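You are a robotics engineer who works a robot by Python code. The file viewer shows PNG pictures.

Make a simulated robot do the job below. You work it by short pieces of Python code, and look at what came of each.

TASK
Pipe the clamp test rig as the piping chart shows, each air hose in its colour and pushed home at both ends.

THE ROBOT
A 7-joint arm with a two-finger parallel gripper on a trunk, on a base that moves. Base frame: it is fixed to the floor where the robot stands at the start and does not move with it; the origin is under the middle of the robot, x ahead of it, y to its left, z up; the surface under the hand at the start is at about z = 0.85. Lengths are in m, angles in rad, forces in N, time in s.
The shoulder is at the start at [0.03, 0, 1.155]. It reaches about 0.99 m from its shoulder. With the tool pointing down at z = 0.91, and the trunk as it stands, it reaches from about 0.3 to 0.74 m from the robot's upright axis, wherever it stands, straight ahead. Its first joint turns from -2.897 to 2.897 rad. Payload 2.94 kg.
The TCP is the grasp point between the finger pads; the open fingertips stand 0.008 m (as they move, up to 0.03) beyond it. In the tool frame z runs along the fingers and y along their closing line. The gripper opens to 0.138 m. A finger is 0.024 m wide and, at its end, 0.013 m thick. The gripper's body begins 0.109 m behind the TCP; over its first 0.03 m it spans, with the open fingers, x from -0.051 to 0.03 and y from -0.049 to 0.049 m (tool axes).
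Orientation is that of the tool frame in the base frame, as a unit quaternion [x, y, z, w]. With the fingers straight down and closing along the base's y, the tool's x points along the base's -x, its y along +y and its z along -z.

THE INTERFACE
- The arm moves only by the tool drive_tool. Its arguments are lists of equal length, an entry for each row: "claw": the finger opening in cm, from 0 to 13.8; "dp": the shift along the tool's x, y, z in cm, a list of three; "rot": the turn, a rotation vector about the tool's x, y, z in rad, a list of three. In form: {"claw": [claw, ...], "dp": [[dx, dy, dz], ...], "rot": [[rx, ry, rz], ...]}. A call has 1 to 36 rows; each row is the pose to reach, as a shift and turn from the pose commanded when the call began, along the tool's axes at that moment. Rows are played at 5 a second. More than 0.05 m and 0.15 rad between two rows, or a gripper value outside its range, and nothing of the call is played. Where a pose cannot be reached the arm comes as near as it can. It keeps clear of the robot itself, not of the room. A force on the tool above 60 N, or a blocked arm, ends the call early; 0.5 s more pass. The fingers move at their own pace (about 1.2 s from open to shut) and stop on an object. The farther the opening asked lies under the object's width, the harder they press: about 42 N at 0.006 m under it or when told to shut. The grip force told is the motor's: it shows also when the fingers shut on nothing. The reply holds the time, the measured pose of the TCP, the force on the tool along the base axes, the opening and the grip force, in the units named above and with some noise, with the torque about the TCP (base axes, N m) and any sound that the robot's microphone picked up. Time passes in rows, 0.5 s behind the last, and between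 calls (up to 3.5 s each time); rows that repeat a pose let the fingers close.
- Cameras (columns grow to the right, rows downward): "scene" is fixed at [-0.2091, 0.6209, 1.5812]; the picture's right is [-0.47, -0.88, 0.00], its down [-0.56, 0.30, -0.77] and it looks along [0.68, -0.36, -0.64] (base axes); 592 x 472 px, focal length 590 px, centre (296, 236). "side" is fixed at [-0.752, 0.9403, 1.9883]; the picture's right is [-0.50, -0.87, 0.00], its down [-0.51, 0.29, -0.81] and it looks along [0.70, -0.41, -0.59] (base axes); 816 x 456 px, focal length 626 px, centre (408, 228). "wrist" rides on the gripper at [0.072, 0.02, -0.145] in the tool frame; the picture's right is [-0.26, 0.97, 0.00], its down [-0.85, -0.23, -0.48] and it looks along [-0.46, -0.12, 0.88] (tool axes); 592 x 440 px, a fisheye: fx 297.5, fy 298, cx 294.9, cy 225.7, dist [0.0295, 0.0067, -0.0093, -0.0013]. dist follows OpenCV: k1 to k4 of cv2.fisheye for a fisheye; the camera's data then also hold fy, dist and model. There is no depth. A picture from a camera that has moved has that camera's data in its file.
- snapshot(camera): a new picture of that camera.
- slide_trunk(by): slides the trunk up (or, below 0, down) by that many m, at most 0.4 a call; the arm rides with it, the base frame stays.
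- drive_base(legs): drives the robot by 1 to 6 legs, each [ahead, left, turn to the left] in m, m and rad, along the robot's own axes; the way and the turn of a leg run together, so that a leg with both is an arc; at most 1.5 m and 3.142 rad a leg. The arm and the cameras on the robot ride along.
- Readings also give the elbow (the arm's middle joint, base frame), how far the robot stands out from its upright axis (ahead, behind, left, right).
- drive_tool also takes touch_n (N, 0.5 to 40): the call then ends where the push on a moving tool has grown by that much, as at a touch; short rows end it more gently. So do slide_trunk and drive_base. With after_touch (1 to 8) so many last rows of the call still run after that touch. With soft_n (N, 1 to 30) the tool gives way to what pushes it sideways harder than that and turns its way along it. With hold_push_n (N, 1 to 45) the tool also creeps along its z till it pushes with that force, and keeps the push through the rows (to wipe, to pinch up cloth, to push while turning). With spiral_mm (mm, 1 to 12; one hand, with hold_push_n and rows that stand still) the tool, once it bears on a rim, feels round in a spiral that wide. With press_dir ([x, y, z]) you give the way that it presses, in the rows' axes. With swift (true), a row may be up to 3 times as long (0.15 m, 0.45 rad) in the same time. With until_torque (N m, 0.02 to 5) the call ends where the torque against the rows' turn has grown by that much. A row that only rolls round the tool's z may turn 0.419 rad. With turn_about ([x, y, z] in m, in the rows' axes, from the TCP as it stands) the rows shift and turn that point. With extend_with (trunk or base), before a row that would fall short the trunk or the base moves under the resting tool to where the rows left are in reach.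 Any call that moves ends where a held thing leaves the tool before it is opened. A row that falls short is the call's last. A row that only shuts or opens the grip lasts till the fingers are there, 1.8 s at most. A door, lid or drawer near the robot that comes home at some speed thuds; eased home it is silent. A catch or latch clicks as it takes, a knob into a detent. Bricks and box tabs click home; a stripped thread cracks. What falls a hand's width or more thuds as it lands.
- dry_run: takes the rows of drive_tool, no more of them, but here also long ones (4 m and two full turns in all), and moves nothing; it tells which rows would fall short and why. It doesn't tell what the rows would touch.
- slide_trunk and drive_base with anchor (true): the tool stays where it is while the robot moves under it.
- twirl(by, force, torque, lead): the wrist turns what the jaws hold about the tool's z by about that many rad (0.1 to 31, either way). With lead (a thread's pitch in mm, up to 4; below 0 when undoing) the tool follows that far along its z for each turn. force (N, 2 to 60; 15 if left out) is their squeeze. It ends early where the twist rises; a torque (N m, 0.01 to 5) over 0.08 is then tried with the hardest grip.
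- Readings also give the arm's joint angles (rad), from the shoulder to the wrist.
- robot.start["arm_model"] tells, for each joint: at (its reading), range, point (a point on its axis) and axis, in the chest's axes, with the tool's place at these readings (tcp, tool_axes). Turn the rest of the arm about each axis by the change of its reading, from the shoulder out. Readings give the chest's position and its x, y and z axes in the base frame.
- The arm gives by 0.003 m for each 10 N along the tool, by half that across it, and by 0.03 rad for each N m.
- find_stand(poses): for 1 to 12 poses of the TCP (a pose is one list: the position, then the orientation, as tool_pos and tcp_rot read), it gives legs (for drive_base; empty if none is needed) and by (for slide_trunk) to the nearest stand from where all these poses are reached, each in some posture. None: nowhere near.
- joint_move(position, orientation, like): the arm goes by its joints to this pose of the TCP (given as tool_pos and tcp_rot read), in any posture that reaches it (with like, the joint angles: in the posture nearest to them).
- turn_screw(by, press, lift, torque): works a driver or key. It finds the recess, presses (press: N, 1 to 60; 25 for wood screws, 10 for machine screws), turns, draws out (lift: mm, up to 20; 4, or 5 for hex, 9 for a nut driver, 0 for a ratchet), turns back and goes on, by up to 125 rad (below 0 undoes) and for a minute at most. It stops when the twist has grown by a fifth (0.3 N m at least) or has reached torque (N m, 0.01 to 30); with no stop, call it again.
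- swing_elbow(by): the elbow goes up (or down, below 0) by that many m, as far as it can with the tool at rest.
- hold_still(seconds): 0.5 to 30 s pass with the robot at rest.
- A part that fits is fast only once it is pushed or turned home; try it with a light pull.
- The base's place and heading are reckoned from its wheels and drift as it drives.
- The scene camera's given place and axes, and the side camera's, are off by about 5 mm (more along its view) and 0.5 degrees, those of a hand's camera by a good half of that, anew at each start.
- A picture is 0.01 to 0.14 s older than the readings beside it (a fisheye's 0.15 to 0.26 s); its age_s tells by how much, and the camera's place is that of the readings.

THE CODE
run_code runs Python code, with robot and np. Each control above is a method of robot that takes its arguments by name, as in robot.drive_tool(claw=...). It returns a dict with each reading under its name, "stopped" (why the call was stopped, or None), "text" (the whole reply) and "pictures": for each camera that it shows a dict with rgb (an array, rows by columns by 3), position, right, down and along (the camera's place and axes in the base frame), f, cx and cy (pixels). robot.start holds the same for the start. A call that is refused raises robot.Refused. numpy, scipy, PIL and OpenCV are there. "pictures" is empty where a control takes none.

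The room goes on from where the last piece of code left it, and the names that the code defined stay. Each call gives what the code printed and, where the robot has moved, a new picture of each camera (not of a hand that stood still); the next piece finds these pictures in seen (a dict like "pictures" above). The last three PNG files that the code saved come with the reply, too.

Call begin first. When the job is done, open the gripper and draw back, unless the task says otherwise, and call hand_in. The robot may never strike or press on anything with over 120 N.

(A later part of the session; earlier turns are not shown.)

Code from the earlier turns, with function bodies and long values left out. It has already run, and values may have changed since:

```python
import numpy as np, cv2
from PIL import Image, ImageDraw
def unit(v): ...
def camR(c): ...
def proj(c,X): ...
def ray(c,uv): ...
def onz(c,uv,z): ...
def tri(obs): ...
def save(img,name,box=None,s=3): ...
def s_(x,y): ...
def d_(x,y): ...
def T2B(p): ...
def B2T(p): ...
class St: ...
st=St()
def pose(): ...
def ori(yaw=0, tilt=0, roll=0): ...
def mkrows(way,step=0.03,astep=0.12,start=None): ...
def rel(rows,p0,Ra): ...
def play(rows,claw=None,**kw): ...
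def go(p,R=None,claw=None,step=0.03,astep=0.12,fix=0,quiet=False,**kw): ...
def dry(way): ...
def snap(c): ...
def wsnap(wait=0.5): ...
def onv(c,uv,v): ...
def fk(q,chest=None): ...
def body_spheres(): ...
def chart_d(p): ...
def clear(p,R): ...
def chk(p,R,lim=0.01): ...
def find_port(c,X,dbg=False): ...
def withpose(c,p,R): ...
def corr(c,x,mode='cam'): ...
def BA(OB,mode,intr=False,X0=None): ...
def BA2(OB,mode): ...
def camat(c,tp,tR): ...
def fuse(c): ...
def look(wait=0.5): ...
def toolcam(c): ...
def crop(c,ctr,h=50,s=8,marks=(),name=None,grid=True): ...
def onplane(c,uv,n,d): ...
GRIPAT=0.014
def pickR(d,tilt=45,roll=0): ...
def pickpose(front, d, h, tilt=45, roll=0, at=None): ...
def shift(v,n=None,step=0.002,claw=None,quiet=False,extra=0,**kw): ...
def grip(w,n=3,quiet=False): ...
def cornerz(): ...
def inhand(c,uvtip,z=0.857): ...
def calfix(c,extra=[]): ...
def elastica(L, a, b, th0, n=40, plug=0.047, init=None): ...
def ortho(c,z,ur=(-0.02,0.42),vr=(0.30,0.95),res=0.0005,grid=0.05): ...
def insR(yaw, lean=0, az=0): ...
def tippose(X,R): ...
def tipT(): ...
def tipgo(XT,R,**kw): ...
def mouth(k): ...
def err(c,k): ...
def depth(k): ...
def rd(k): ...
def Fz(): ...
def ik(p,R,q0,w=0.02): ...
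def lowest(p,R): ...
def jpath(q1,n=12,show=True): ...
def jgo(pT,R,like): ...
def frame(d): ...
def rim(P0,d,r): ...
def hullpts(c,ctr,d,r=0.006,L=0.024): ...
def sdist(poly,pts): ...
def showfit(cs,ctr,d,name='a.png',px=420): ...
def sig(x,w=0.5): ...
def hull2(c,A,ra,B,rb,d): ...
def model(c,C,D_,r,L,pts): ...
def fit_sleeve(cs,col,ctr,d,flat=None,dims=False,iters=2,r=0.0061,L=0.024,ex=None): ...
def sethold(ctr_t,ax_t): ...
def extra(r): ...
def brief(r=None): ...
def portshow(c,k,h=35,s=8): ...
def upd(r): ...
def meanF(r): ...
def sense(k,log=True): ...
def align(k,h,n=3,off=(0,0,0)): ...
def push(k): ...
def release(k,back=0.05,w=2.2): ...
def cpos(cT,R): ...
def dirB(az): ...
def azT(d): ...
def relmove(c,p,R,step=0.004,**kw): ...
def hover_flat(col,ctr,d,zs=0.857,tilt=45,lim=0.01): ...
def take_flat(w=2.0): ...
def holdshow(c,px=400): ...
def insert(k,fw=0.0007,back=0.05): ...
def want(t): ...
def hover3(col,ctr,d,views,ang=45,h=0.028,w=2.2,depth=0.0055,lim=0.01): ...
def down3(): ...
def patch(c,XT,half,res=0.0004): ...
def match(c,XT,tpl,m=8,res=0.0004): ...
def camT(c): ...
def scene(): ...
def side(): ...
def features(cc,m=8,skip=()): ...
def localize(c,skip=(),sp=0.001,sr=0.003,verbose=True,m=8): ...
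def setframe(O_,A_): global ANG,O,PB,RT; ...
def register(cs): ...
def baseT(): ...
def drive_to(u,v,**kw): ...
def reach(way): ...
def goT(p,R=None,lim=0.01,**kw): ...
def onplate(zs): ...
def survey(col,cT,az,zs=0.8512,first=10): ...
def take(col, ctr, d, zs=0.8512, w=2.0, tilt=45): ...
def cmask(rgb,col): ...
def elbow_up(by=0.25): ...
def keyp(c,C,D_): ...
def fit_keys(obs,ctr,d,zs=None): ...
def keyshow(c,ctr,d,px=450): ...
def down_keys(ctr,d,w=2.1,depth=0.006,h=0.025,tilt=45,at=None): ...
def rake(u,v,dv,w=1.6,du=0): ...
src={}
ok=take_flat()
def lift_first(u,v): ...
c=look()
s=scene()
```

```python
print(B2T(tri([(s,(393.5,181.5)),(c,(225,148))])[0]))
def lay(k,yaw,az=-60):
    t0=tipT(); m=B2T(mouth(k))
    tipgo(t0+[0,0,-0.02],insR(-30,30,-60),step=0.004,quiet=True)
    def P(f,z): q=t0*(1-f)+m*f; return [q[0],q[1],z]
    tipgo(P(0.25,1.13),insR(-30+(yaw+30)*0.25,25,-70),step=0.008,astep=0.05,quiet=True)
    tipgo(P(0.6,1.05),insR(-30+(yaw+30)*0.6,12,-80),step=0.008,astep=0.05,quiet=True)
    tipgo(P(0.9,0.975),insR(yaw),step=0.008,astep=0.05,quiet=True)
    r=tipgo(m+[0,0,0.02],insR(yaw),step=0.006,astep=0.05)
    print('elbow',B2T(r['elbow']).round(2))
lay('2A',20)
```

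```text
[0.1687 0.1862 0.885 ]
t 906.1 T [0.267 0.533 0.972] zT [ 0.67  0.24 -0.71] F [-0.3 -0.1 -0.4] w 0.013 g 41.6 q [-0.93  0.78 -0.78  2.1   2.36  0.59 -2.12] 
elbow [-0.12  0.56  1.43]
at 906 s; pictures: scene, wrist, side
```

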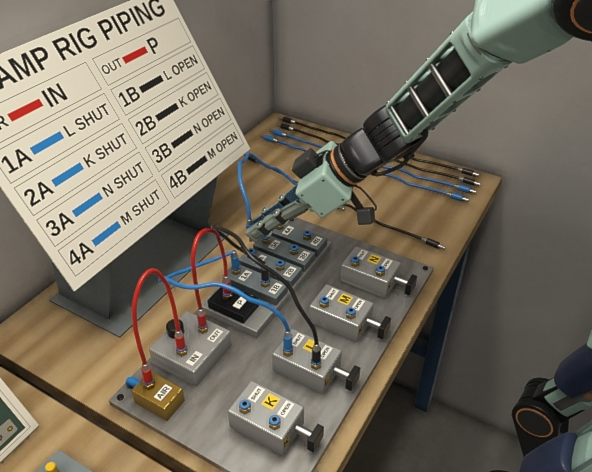

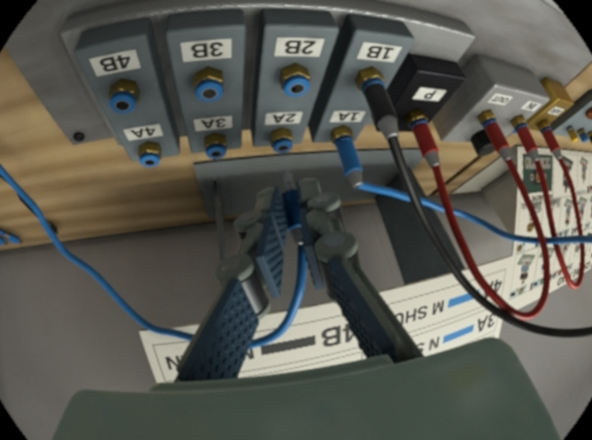

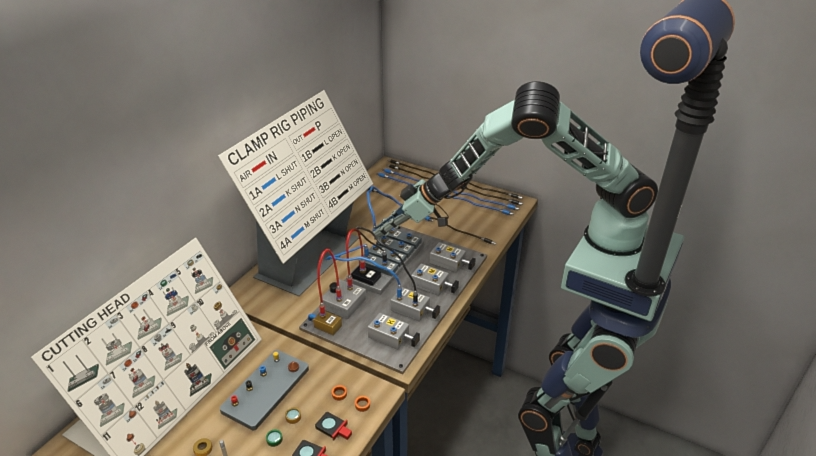

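```python
ok=insert('2A',fw=0.0); print(ok)
```

```text
align [-0.5 -0.6 15.1] axis [ 0.004  0.    -1.   ] ['4B', '3B', '2B', 'lAIR', 'lIN', 'lOUT', 'lP', 'l2B', 'l3B', 'l4B']
align [ 0.4  0.1 -0.1] axis [ 0.002  0.    -1.   ] ['4B', '3B', '2B', 'lAIR', 'lIN', 'lOUT', 'lP', 'l2B', 'l3B', 'l4B']
  d(-0.1 0.6 -1.6) F(0.1 0.2 -0.3);  d(0.2 -0.2 -3.4) F(0.1 -0.4 0.9);  d(-0.4 0.6 -4.4) F(0.1 -0.1 1.9);  d(0.6 1.0 -4.8) F(0.1 0.3 3.3);  d(0.0 0.7 -5.5) F(-0.6 0.3 4.9);  d(-0.1 1.2 -8.3) F(0.2 -0.1 3.6);  d(0.5 1.3 -8.8) F(0.1 -0.1 6.2);  d(0.8 0.6 -8.9) F(-0.6 -0.4 8.8);  d(-0.2 0.9 -9.6) F(-1.0 0.3 11.2);  d(-0.2 0.3 -9.9) F(-1.3 0.4 13.6);   SOUND 922.0 heard: snap
  d(0.7 0.7 -14.5) F(-0.7 0.4 11.6);  d(0.2 0.7 -14.9) F(-0.2 -0.5 13.2);  d(0.3 0.6 -14.9) F(-0.6 -0.7 15.3);  d(0.7 1.1 -15.2) F(-1.3 -1.0 19.1);  d(0.7 0.9 -14.8) F(0.0 -0.2 21.8);
snapped True depth -14.8
  d(0.9 0.9 -14.8) F(0.7 -0.4 5.3);  d(0.8 0.9 -14.9) F(2.7 -0.1 3.3);  d(0.1 1.1 -15.2) F(3.2 0.2 -0.3);  d(0.2 0.3 -14.3) F(2.0 -1.7 -1.9);  d(0.8 0.6 -14.4) F(0.2 -1.0 -5.0);
pull -4.95 depth -14.4 OK
t 936.5 T [0.234 0.521 0.971] zT [ 0.66  0.24 -0.71] F [0.1 0.4 0.4] w 0.0227 g 0.3 q [-0.98  0.74 -0.82  2.22  2.41  0.65 -2.19] 
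True
at 937 s; pictures: scene, wrist, side, a.png
```

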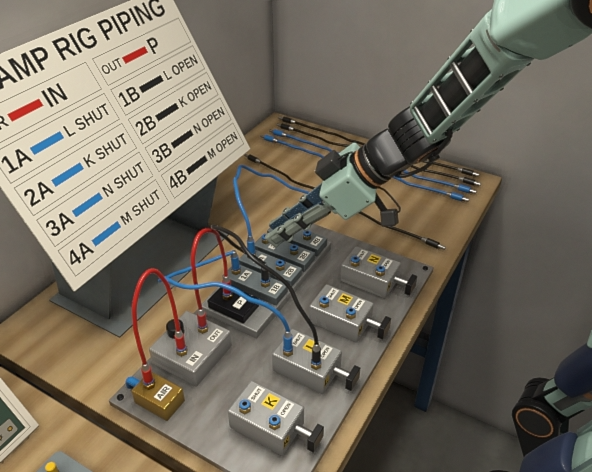

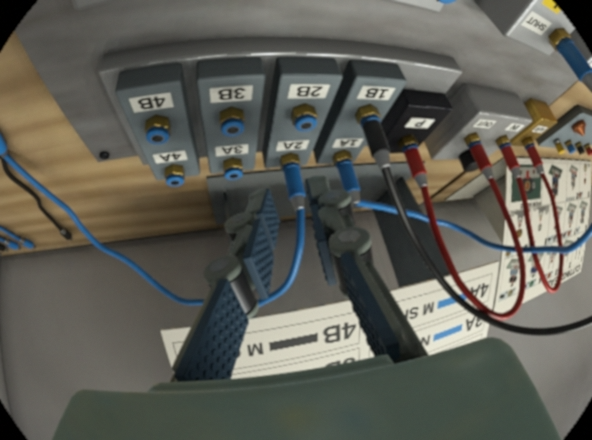

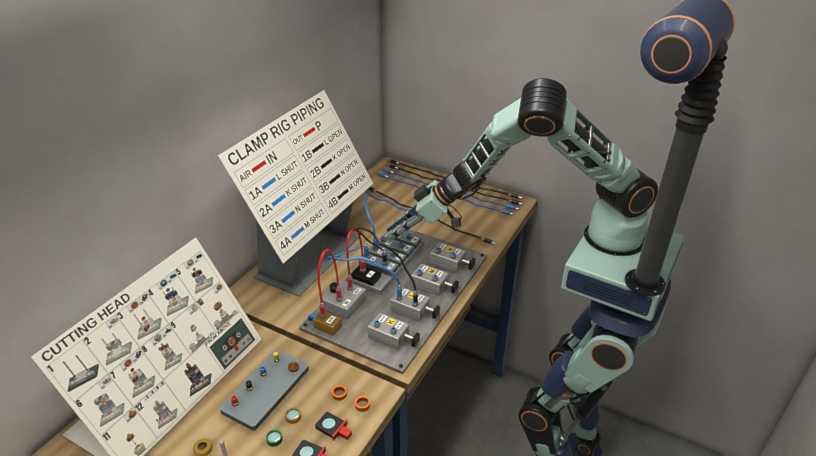

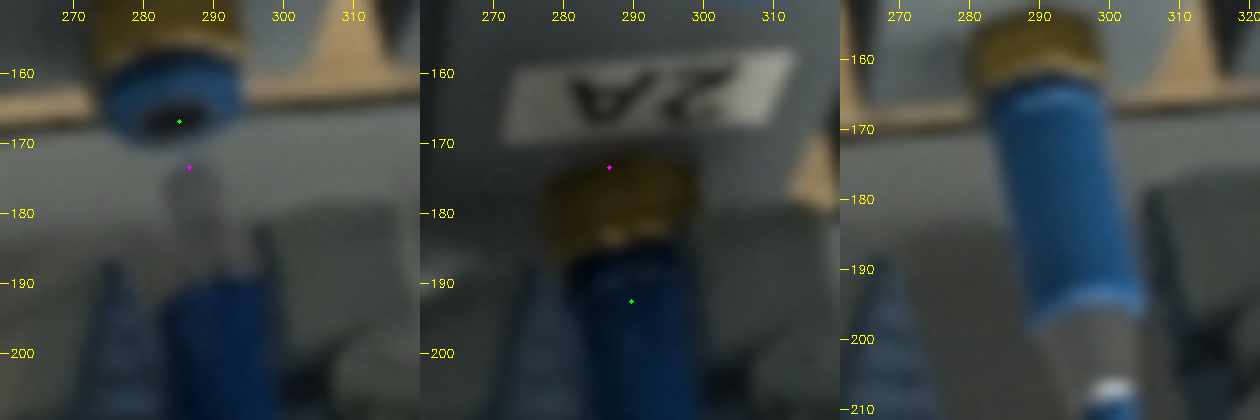

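```python
goT([0.13,0.47,1.04],ori(20,30),step=0.012,astep=0.06,quiet=True)
goT([0.09,0.33,1.06],ori(45,10),step=0.012,astep=0.06,quiet=True)
r=goT([0.15,0.22,1.0],ori(75,-15),claw=3.5,step=0.012,astep=0.06)
c=localize(look())
Image.fromarray(ortho(c,0.857,(0.0,0.4),(0.05,0.45),0.0006)).save('a.png')
```

```text
t 945.8 T [0.152 0.219 1.   ] zT [-0.07 -0.26 -0.96] F [ 0.8 -0.4 -0.1] w 0.0357 g 0.2 q [-0.55  0.74 -0.91  1.79  0.38  0.87 -1.82] 
loc [ 0.  -0.1 -0.1] [-0.2 -0.1  0. ] 1 median err 0.01
at 946 s; pictures: scene, wrist, side, a.png
```

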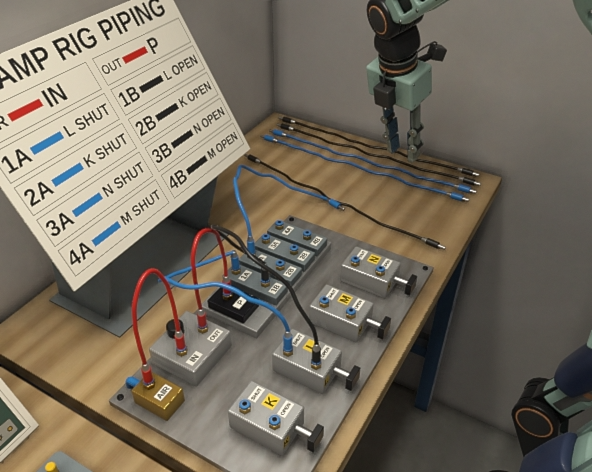

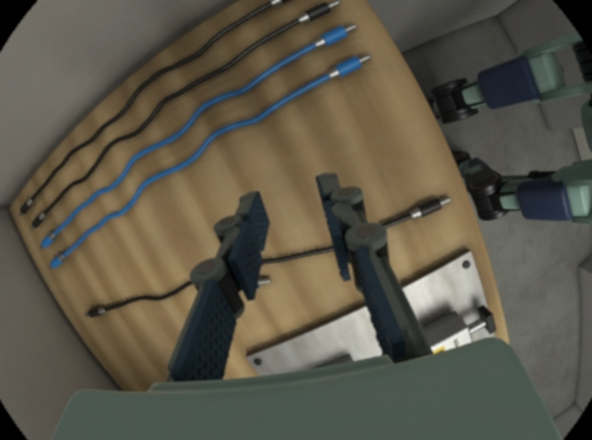

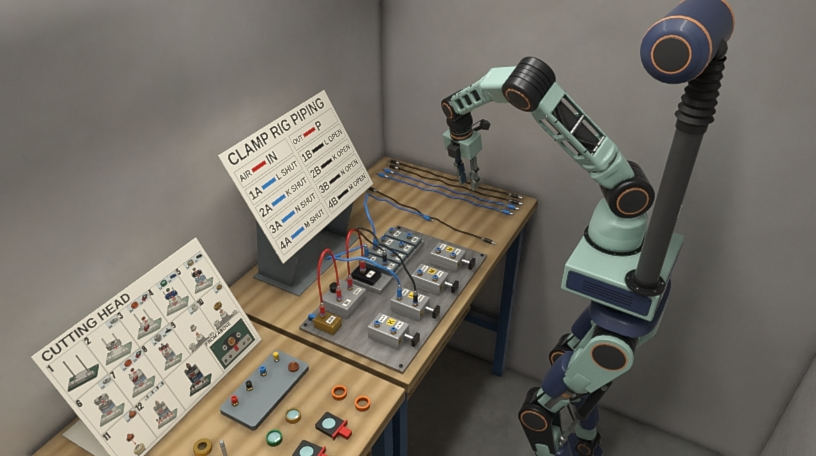

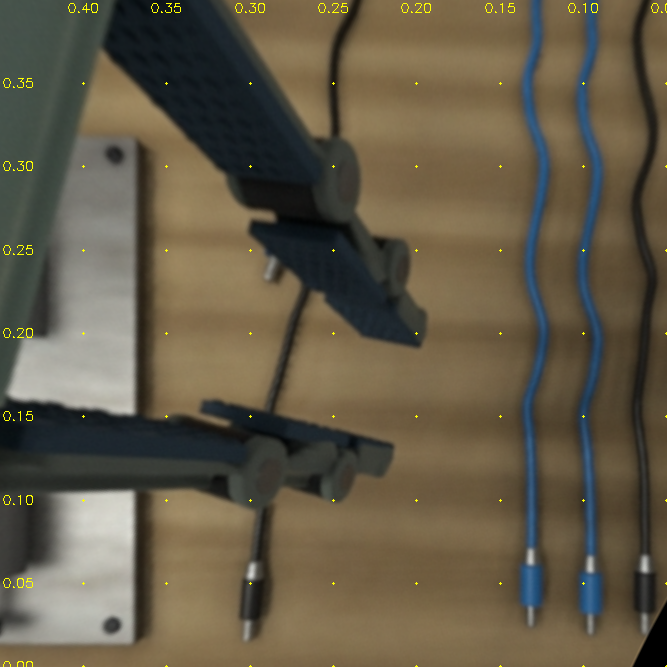

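```python
r=goT([0.23,0.28,0.97],ori(-10,-10),claw=3.5,step=0.012,astep=0.08)
c=localize(look())
Image.fromarray(ortho(c,0.857,(0.1,0.45),(0.12,0.42),0.0005)).save('a.png')
```

```text
t 950.4 T [0.23  0.281 0.971] zT [-0.17  0.03 -0.99] F [0.1 0.  0.4] w 0.0351 g 0.0 q [-0.43  1.07 -0.99  1.34  0.82  1.35 -0.48] 
loc [-0.5 -0.3 -0.8] [-0.6  4.   0.5] 9 median err 0.21
at 951 s; pictures: scene, wrist, side, a.png
```

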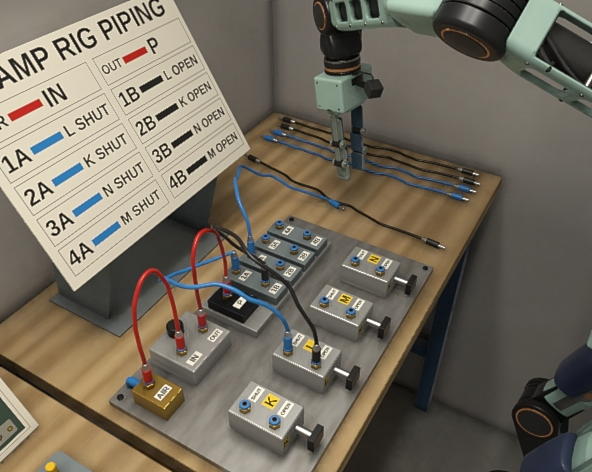

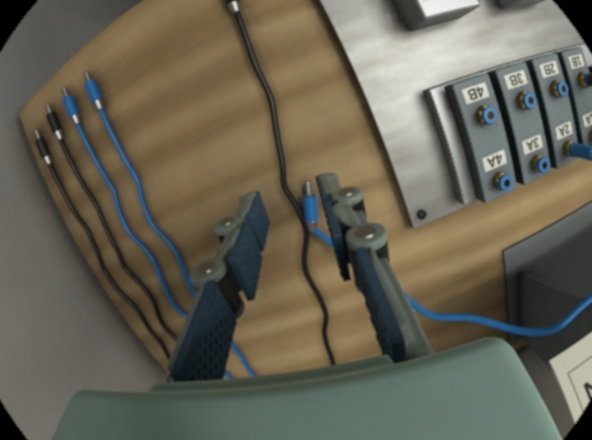

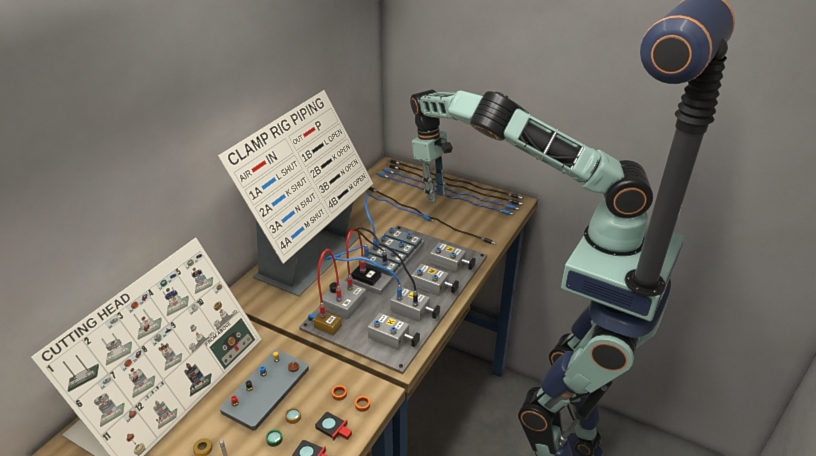

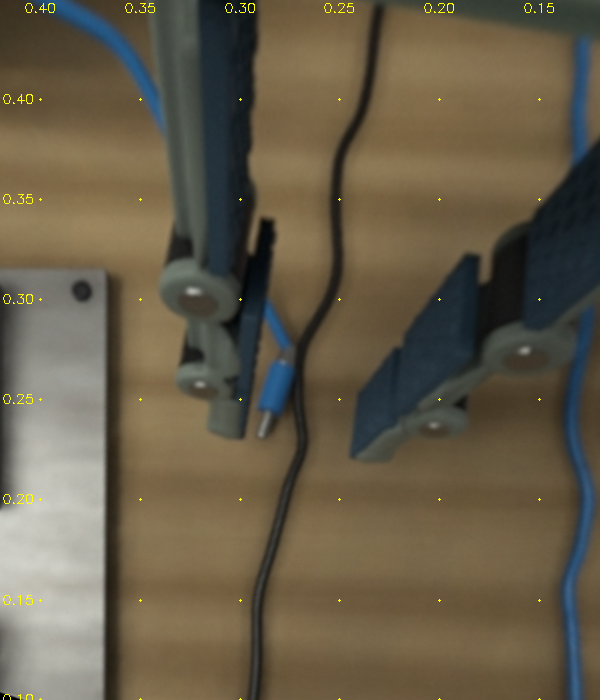

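```python
rake(0.195,0.279,-0.085)
r=goT([0.23,0.25,0.97],ori(-10,-10),claw=3.5,step=0.012,astep=0.08)
c=localize(look())
Image.fromarray(ortho(c,0.857,(0.0,0.45),(0.05,0.42),0.0006)).save('a.png')
```

```text
touch True 0.8509769413126222
t 961.6 T [0.196 0.194 0.879] zT [-0.  0. -1.] F [ 0.3 -0.7  0.2] w 0.0157 g 0.1 q [-0.3   1.08 -0.88  1.61  0.98  0.96 -0.98] 
t 965.4 T [0.227 0.25  0.969] zT [-0.17  0.03 -0.98] F [0.1 0.1 0.5] w 0.0357 g 0.2 q [-0.37  1.1  -1.    1.31  0.83  1.37 -0.53] 
loc [ 0.2 -0.9 -1.3] [-2.6  4.3 -1.2] 7 median err 0.24
at 966 s; pictures: scene, wrist, side, a.png
```

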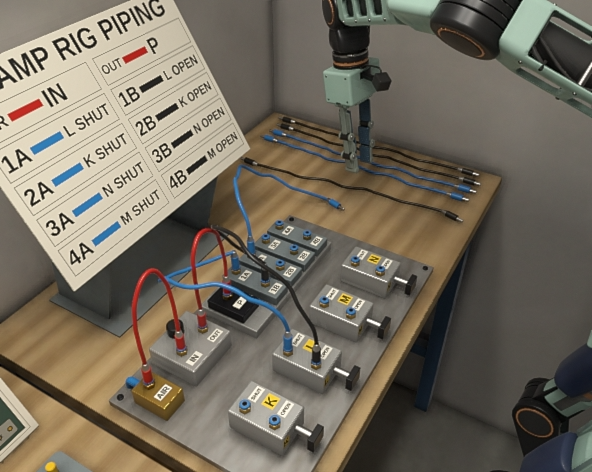

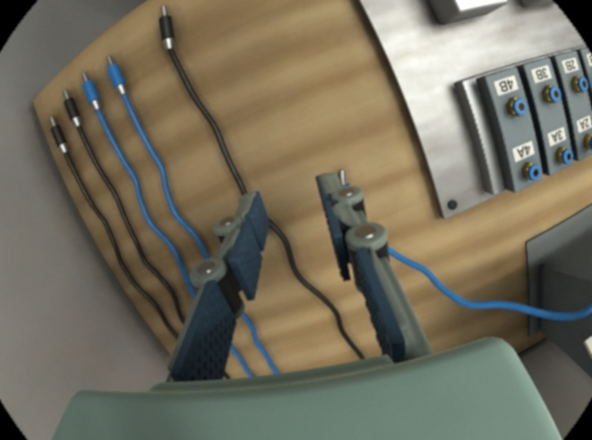

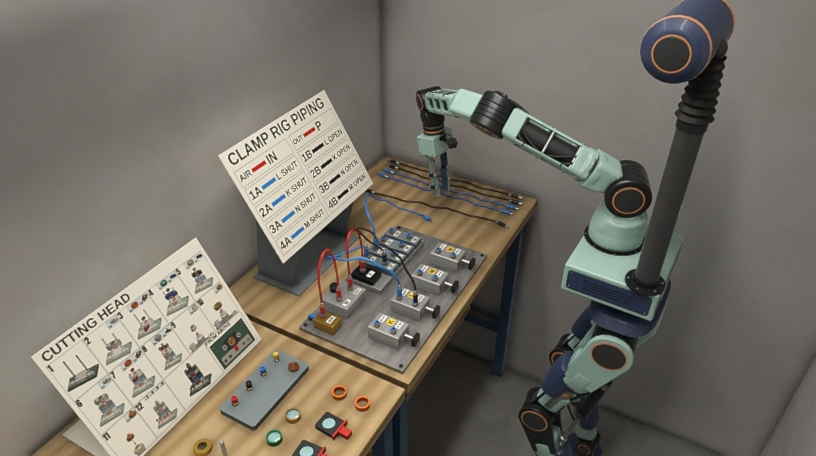

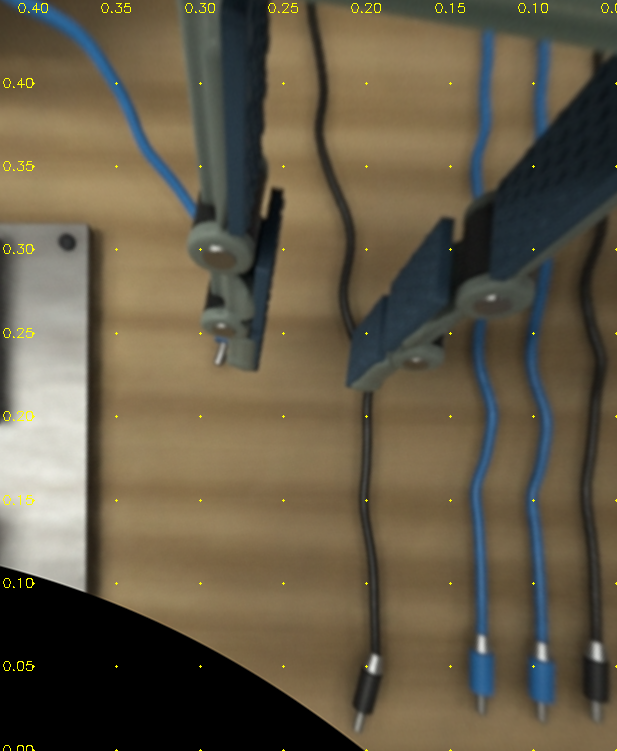

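```python
ctr=T2B([0.256,0.282,0.858]); d=dirB(163)
for t,h in ((10,0.04),(45,0.028),(45,-0.006)):
    p,R=pickpose(ctr+d*0.012,d,h,t)
    print(t,h,clear(p,R),reach([(p,R)]))
print(baseT(), st.r.get('chest'))
print(st.r['text'])
```

```text
10 0.04 (np.float64(0.10085142895064769), np.float64(0.21766485643834282)) every row is in reach
45 0.028 (np.float64(0.09247517501086143), np.float64(0.0776771368641313)) would fall short: row 1 (row 1: joint 6 at its end (1 is at the shoulder); short by 0.031 m and 0.244 rad; no clear posture reaches the last pose from here; it does with the base 0.2 m ahead and 0.0 to the left; it does with the tool turned by [0.14, -0.506, 0.0] rad about the base axes; with extend_with the robot looks for a place from which the rows are in reach)
45 -0.006 (np.float64(0.09793413232263667), np.float64(0.0776771368641313)) would fall short: row 1 (row 1: the arm is stretched; short by 0.044 m and 0.262 rad; no clear posture reaches the last pose from here; it does with the base 0.2 m ahead and 0.0 to the left; it does with the tool turned by [0.14, -0.506, 0.0] rad about the base axes; with extend_with the robot looks for a place from which the rows are in reach)
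(array([-0.3461,  0.3728]), np.float64(-2.3516067078120333)) None
t: 965.9
tool_pos: [0.6005, 0.0425, 0.971]
tcp_rot: [-0.187, 0.978, -0.016, -0.087]
contact_force: [0.2, -1.2, -0.3]
mean force: [-0.21, 0.03, 0.38]
torque: [-0.02, -0.03, -0.04]
width: 0.0351
grasp_force: 0.1
joint angles: [-0.365, 1.093, -1.002, 1.306, 0.827, 1.375, -0.532]
elbow: [0.3101, 0.0935, 1.3379]
trunk travel left (down, up): [-0.408, 0.045]
robot x, y, heading: [0.0468, -0.1532, 0.509]
stands out: [0.68, 0.283, 0.283, 0.283]
chest position: [0.0494, -0.1548, 1.1886]
chest axes: [[0.8764, 0.4816, 0.0], [-0.4816, 0.8764, 0.0], [0.0, 0.0, 1.0]]
at 966 s; pictures: scene, wrist, side
```

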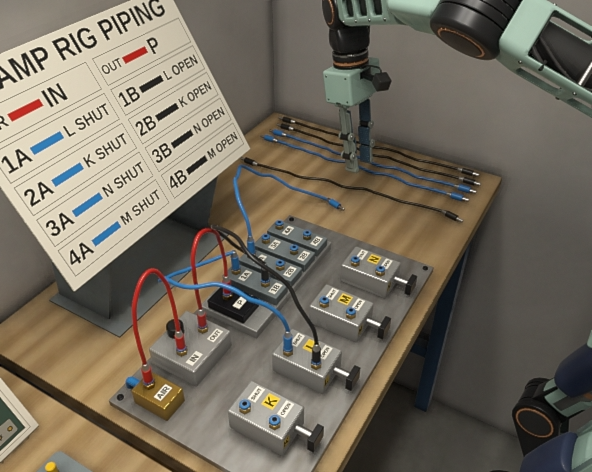

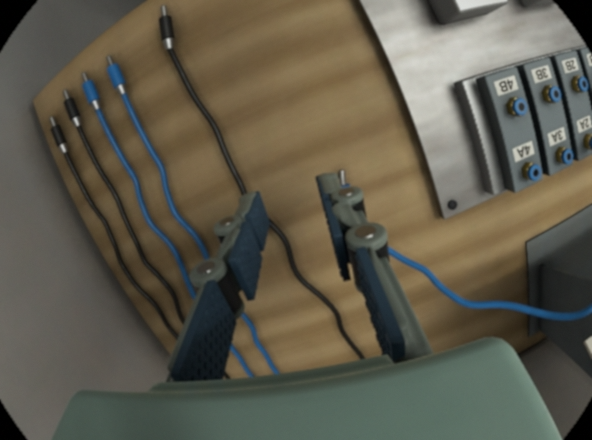

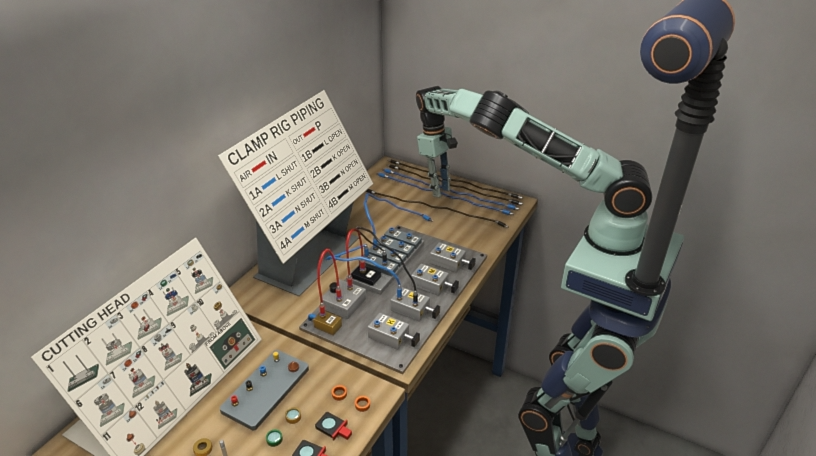

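```python
ctr=T2B([0.256,0.282,0.858]); d=dirB(163)
p,R=pickpose(ctr+d*0.012,d,0.04,0)
goT(B2T(p+R[:,1]*0.004),R,claw=3.0,step=0.015,astep=0.08,quiet=True); ca=localize(look())
ctr,d,_,_,e=fit_sleeve([ca],'blue',ctr,d,iters=3,flat=0.858)
p,R=pickpose(ctr+d*0.012,d,0.025,12)
goT(B2T(p+R[:,1]*0.001),R,step=0.015,astep=0.08,quiet=True); cb=localize(look())
ctr,d,_,_,e=fit_sleeve([ca,cb],'blue',ctr,d,iters=3,ex=onplate(0.8512))
print(B2T(ctr),azT(d),np.degrees(np.arcsin(-d[2])),e)
showfit([ca,cb],ctr,d,'b.png',px=350);
```

```text
loc [ 0.  -1.1 -0.8] [-1.3  2.1 -2.3] 4 median err 0.25
loc [ 0.  -0.4 -0.4] [-0.4  3.2 -3. ] 4 median err 0.32
[0.2556 0.2821 0.8571] 161.70074581459144 -0.01246088294424941 0.14250732839234273
at 969 s; pictures: scene, wrist, side, b.png
```

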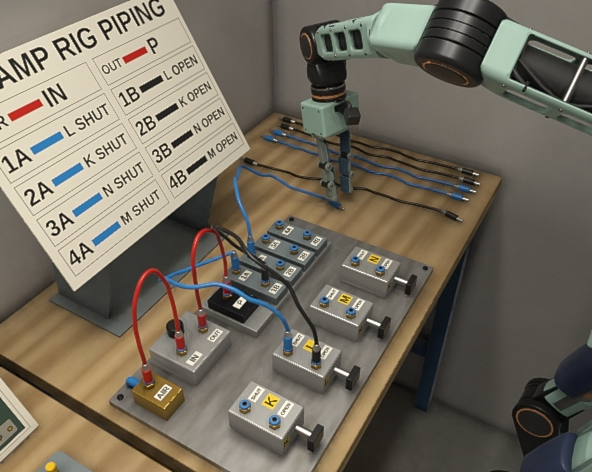

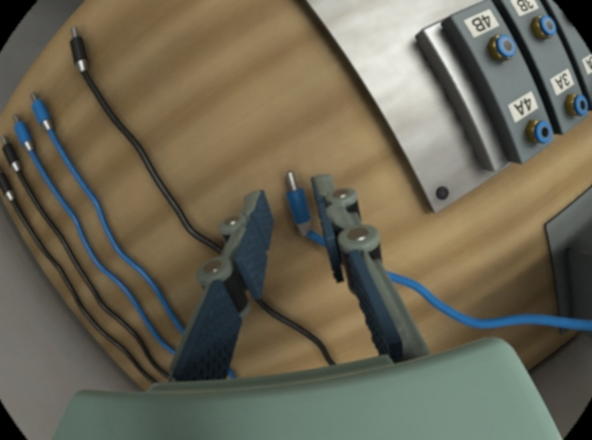

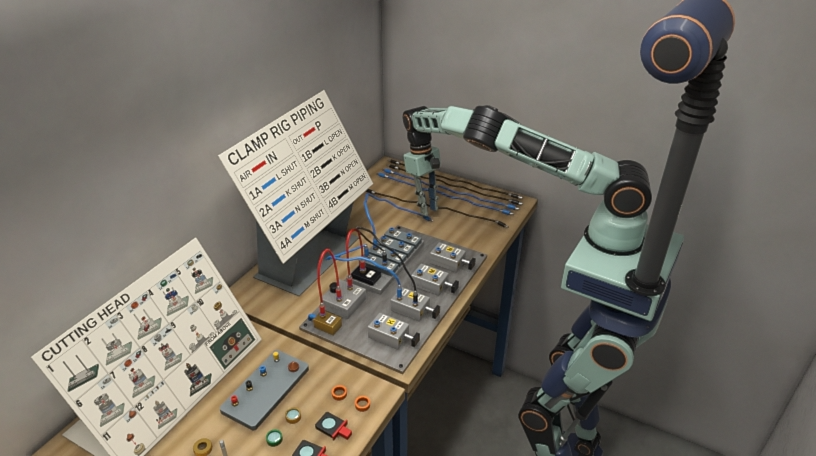

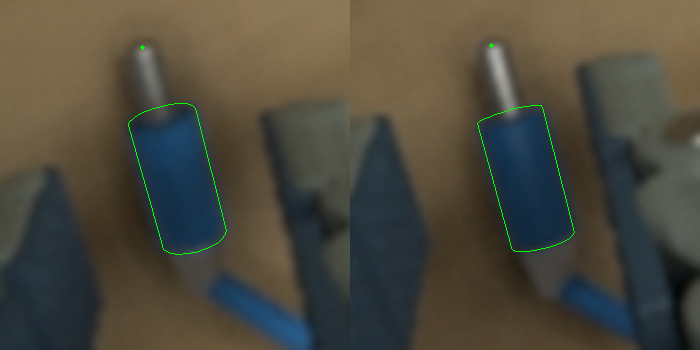

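```python
print(GRIPAT)
ok=take('blue',ctr,d,tilt=12); print(ok)
```

```text
0.014
hover err [  0.1   0.2 -17.6] rms 0.19
touch True corner over surface 1.4 mm
in tool [-0.0083 -0.0005  0.0226] [ 0.9783 -0.0154  0.2067] rms 0.17
t 977.8 T [0.253 0.284 0.882] zT [-0.2   0.06 -0.98] F [0.7 0.4 0.8] w 0.0128 g 42.3 q [-0.33  1.27 -0.92  1.16  0.92  1.34 -0.3 ] 
True
at 978 s; pictures: scene, wrist, side, a.png
```

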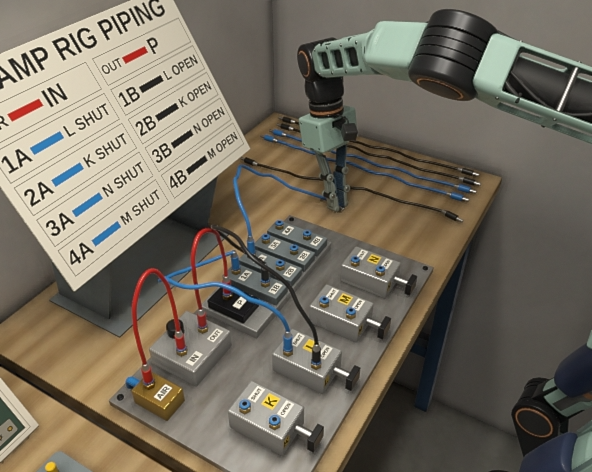

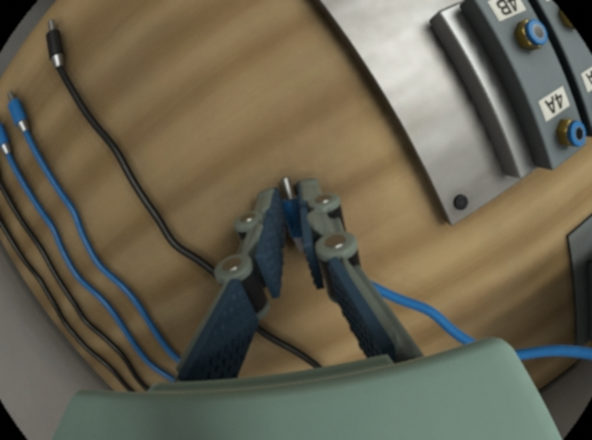

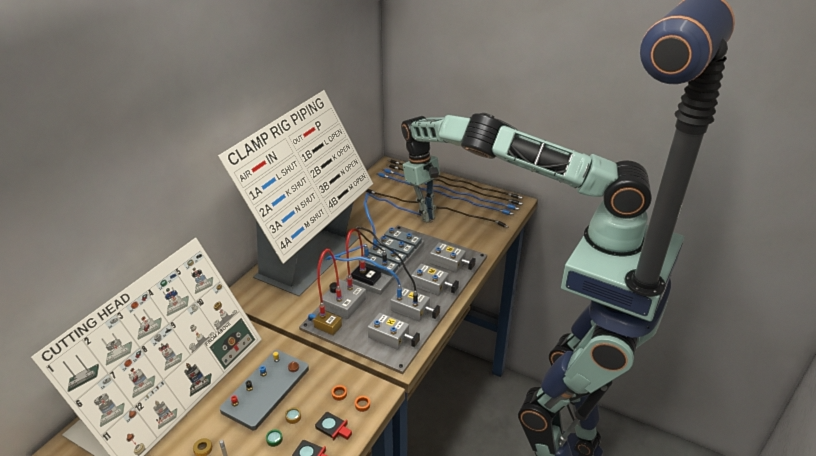

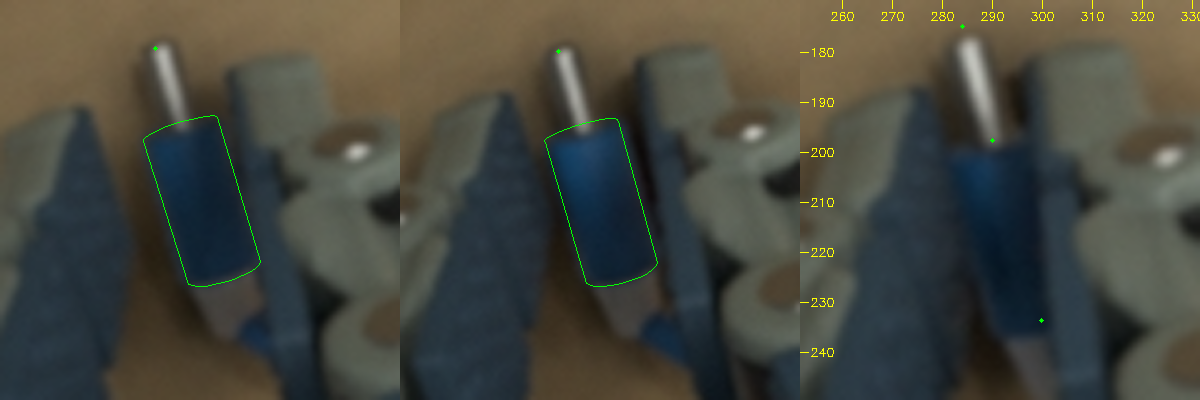

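```python
z0=B2T(pose()[0])[2]
shift([0,0,0.012],step=0.003,quiet=True)
goT([0.125,0.278,z0+0.012],ori(45,-12),step=0.008,astep=0.06)
r=shift([0,0,-0.016],step=0.0015,touch_n=2.5)
shift([0,0,0.0005],n=1,quiet=True)
grip(2.4,4)
shift([0,0,0.03],step=0.005)
c=look()
```

```text
t 983.6 T [0.124 0.279 0.895] zT [-0.15 -0.14 -0.98] F [-0.  -1.  -0.3] w 0.0128 g 41.6 q [-0.56  0.93 -0.83  1.85  0.67  0.83 -1.42] 
t 986.3 T [0.125 0.279 0.882] zT [-0.15 -0.14 -0.98] F [-0.  -0.8  0.3] w 0.0128 g 41.7 q [-0.55  0.96 -0.81  1.84  0.68  0.82 -1.42] ['stopped in row 11: the force on the tool changed by as much as was asked; the commanded pose now lies on the r']
t 988.1 T [0.124 0.277 0.882] zT [-0.15 -0.14 -0.98] F [-1.1 -0.3 -0.2] w 0.0236 g 0.0 q [-0.55  0.95 -0.81  1.84  0.68  0.82 -1.42] 
t 989.7 T [0.124 0.278 0.912] zT [-0.15 -0.14 -0.98] F [-0.3  0.2 -0.4] w 0.0236 g 0.0 q [-0.57  0.89 -0.85  1.85  0.63  0.86 -1.4 ]
at 990 s; pictures: scene, wrist, side
```

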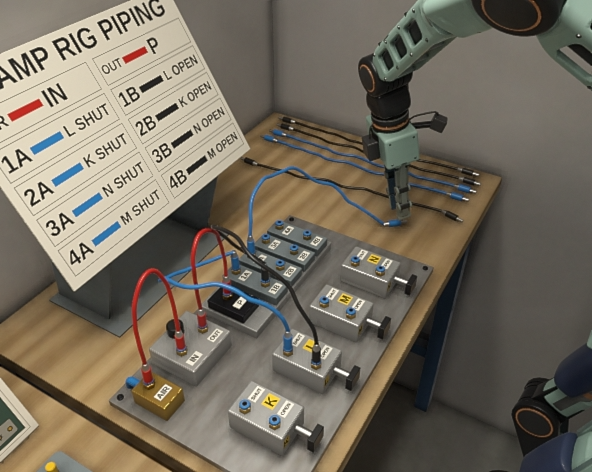

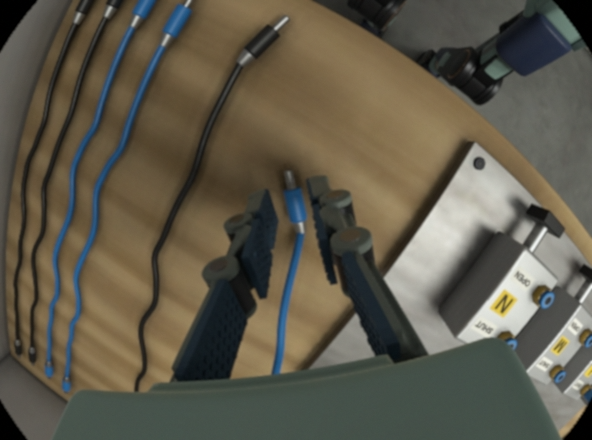

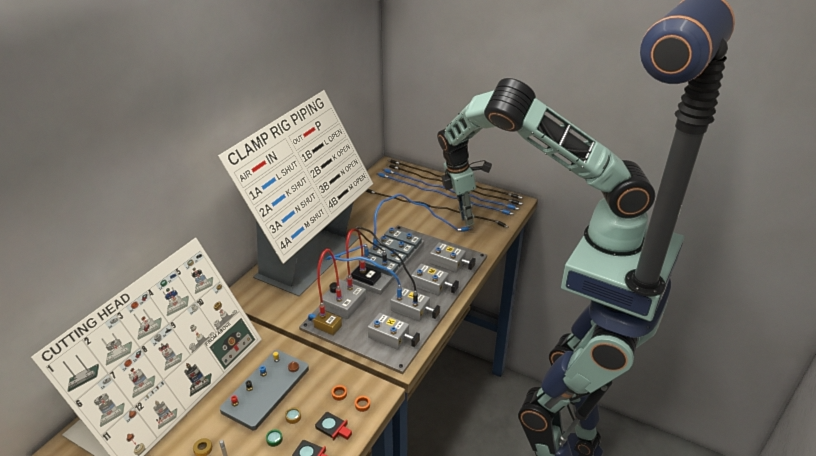

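```python
ctr,d,views=survey('blue',(0.127,0.280),225)
ok=take('blue',ctr,d); print(ok)
```

```text
free fit [0.1276 0.2798 0.8567] az -137.3 elev 4.5 rms 0.10
on surface [0.1275 0.2797 0.8574] az -137.7 elev 0.3 rms 0.11
hover err [ -0.3  -0.2 -18.1] rms 0.12
touch True corner over surface 0.2 mm
in tool [-0.0066 -0.0002  0.0246] [0.7026 0.0051 0.7116] rms 0.07
t 1002.7 T [0.136 0.288 0.879] zT [-0.52 -0.48 -0.71] F [-0.5  0.3  0. ] w 0.0125 g 41.6 q [-0.64  1.37 -0.92  1.3   0.39  1.39 -0.98] 
True
at 1003 s; pictures: scene, wrist, side, b.png, a.png
```

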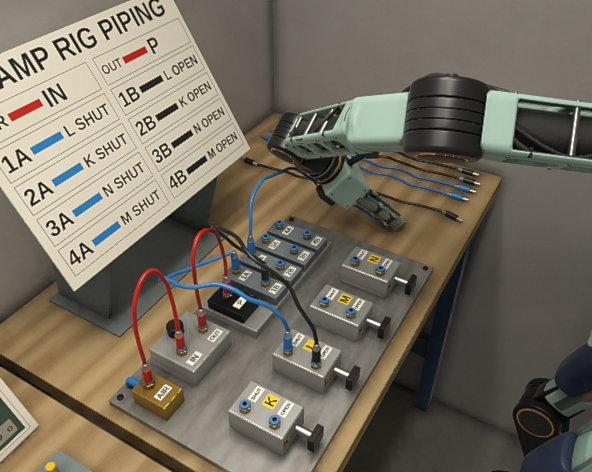

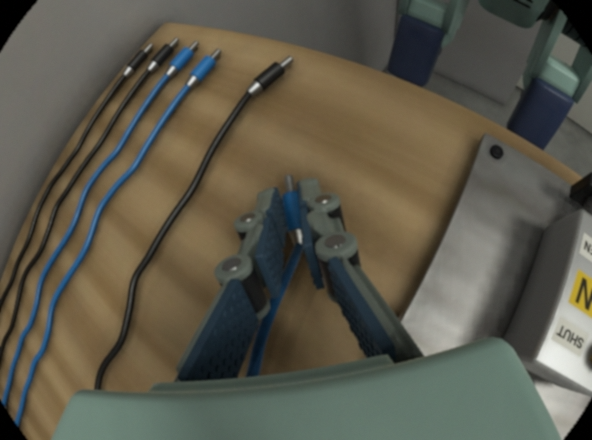

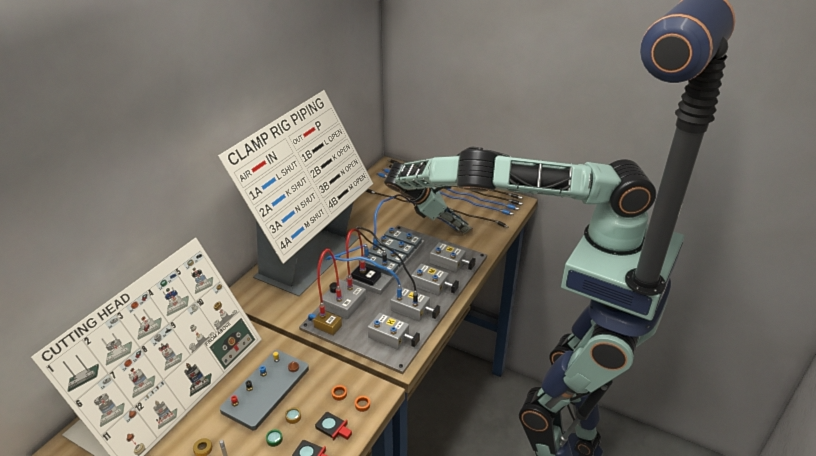

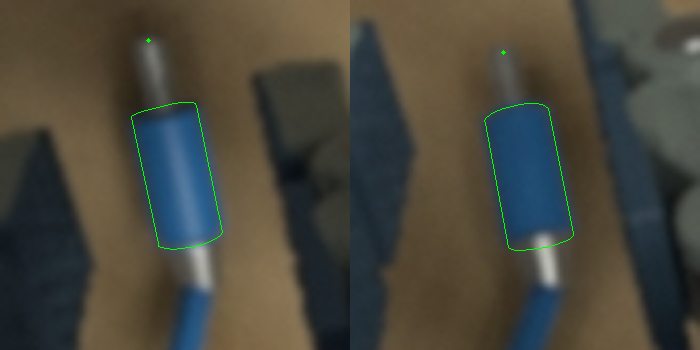

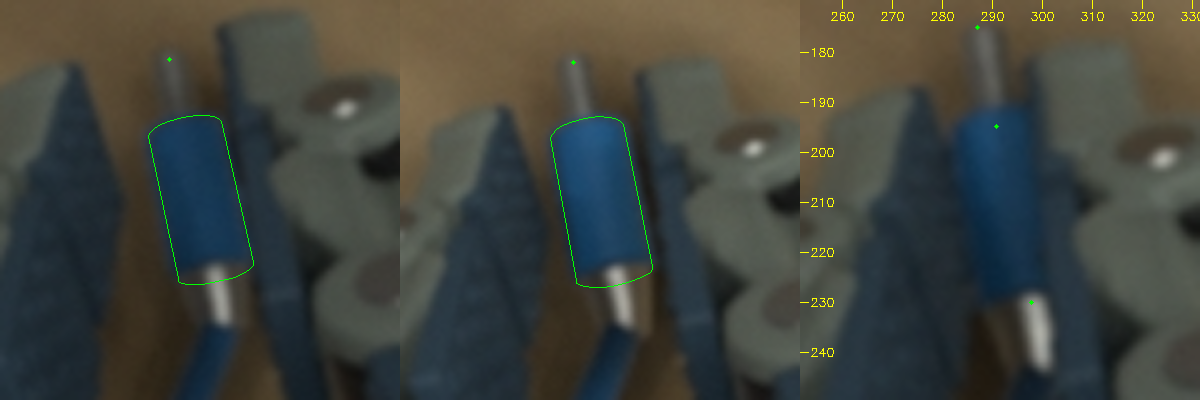

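```python
p=B2T(pose()[0])
goT(p+[-0.01,0.0,0.05],ori(42,-25),step=0.01,astep=0.06,quiet=True)
goT([0.10,0.34,1.02],ori(35,5),step=0.01,astep=0.06,quiet=True)
tipgo([0.10,0.45,1.07],insR(20,10,20),step=0.01,astep=0.06,quiet=True)
r=tipgo([0.08,0.58,1.11],insR(10,10,0),step=0.01,astep=0.06)
print(B2T(r['elbow']))
```

```text
t 1014.6 T [0.068 0.575 1.153] zT [ 0.56  0.12 -0.82] F [-0.  -0.4 -0.3] w 0.0125 g 41.8 q [-0.78 -0.14 -0.08  2.34 -0.61  0.46  0.98] 
[-0.3268  0.3551  1.552 ]
at 1015 s; pictures: scene, wrist, side
```

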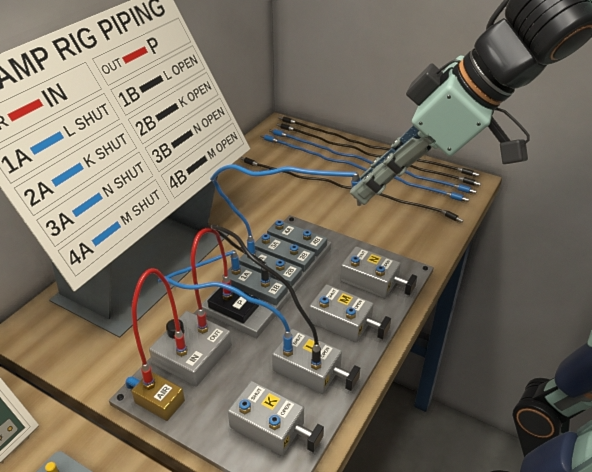

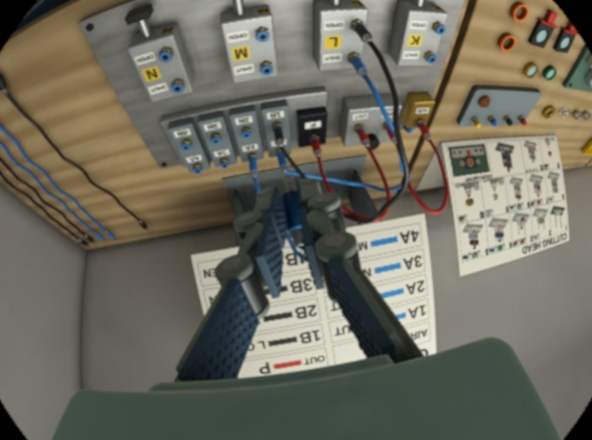

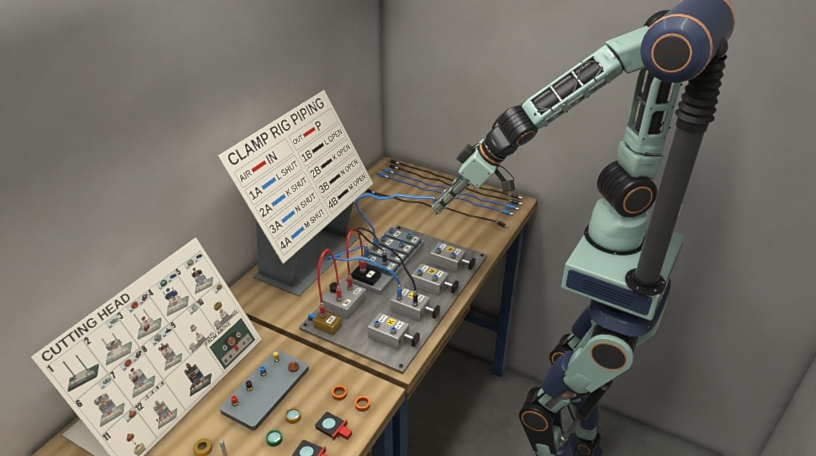

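```python
tipgo([0.07,0.72,1.10],insR(0,10,-20),step=0.01,astep=0.06,quiet=True)
tipgo([0.10,0.80,1.03],insR(-5,5,-40),step=0.008,astep=0.06,quiet=True)
r=tipgo(B2T(mouth('Ks'))+[0,0,0.02],insR(-10),step=0.006,astep=0.05)
print(B2T(r['elbow']))
```

```text
Traceback (most recent call last):
  File "code118", line 1, in <module>
    tipgo([0.07,0.72,1.10],insR(0,10,-20),step=0.01,astep=0.06,quiet=True)
    ~~~~~^^^^^^^^^^^^^^^^^^^^^^^^^^^^^^^^^^^^^^^^^^^^^^^^^^^^^^^^^^^^^^^^^
Exception: would fall short: row 1 (row 1: joint 1 at its end (1 is at the shoulder); short by 0.035 m and 0.035 rad; another posture of the arm reaches the last pose; with extend_with the robot looks for a place from which the rows are in reach)
at 1015 s; pictures: scene, wrist, side
```

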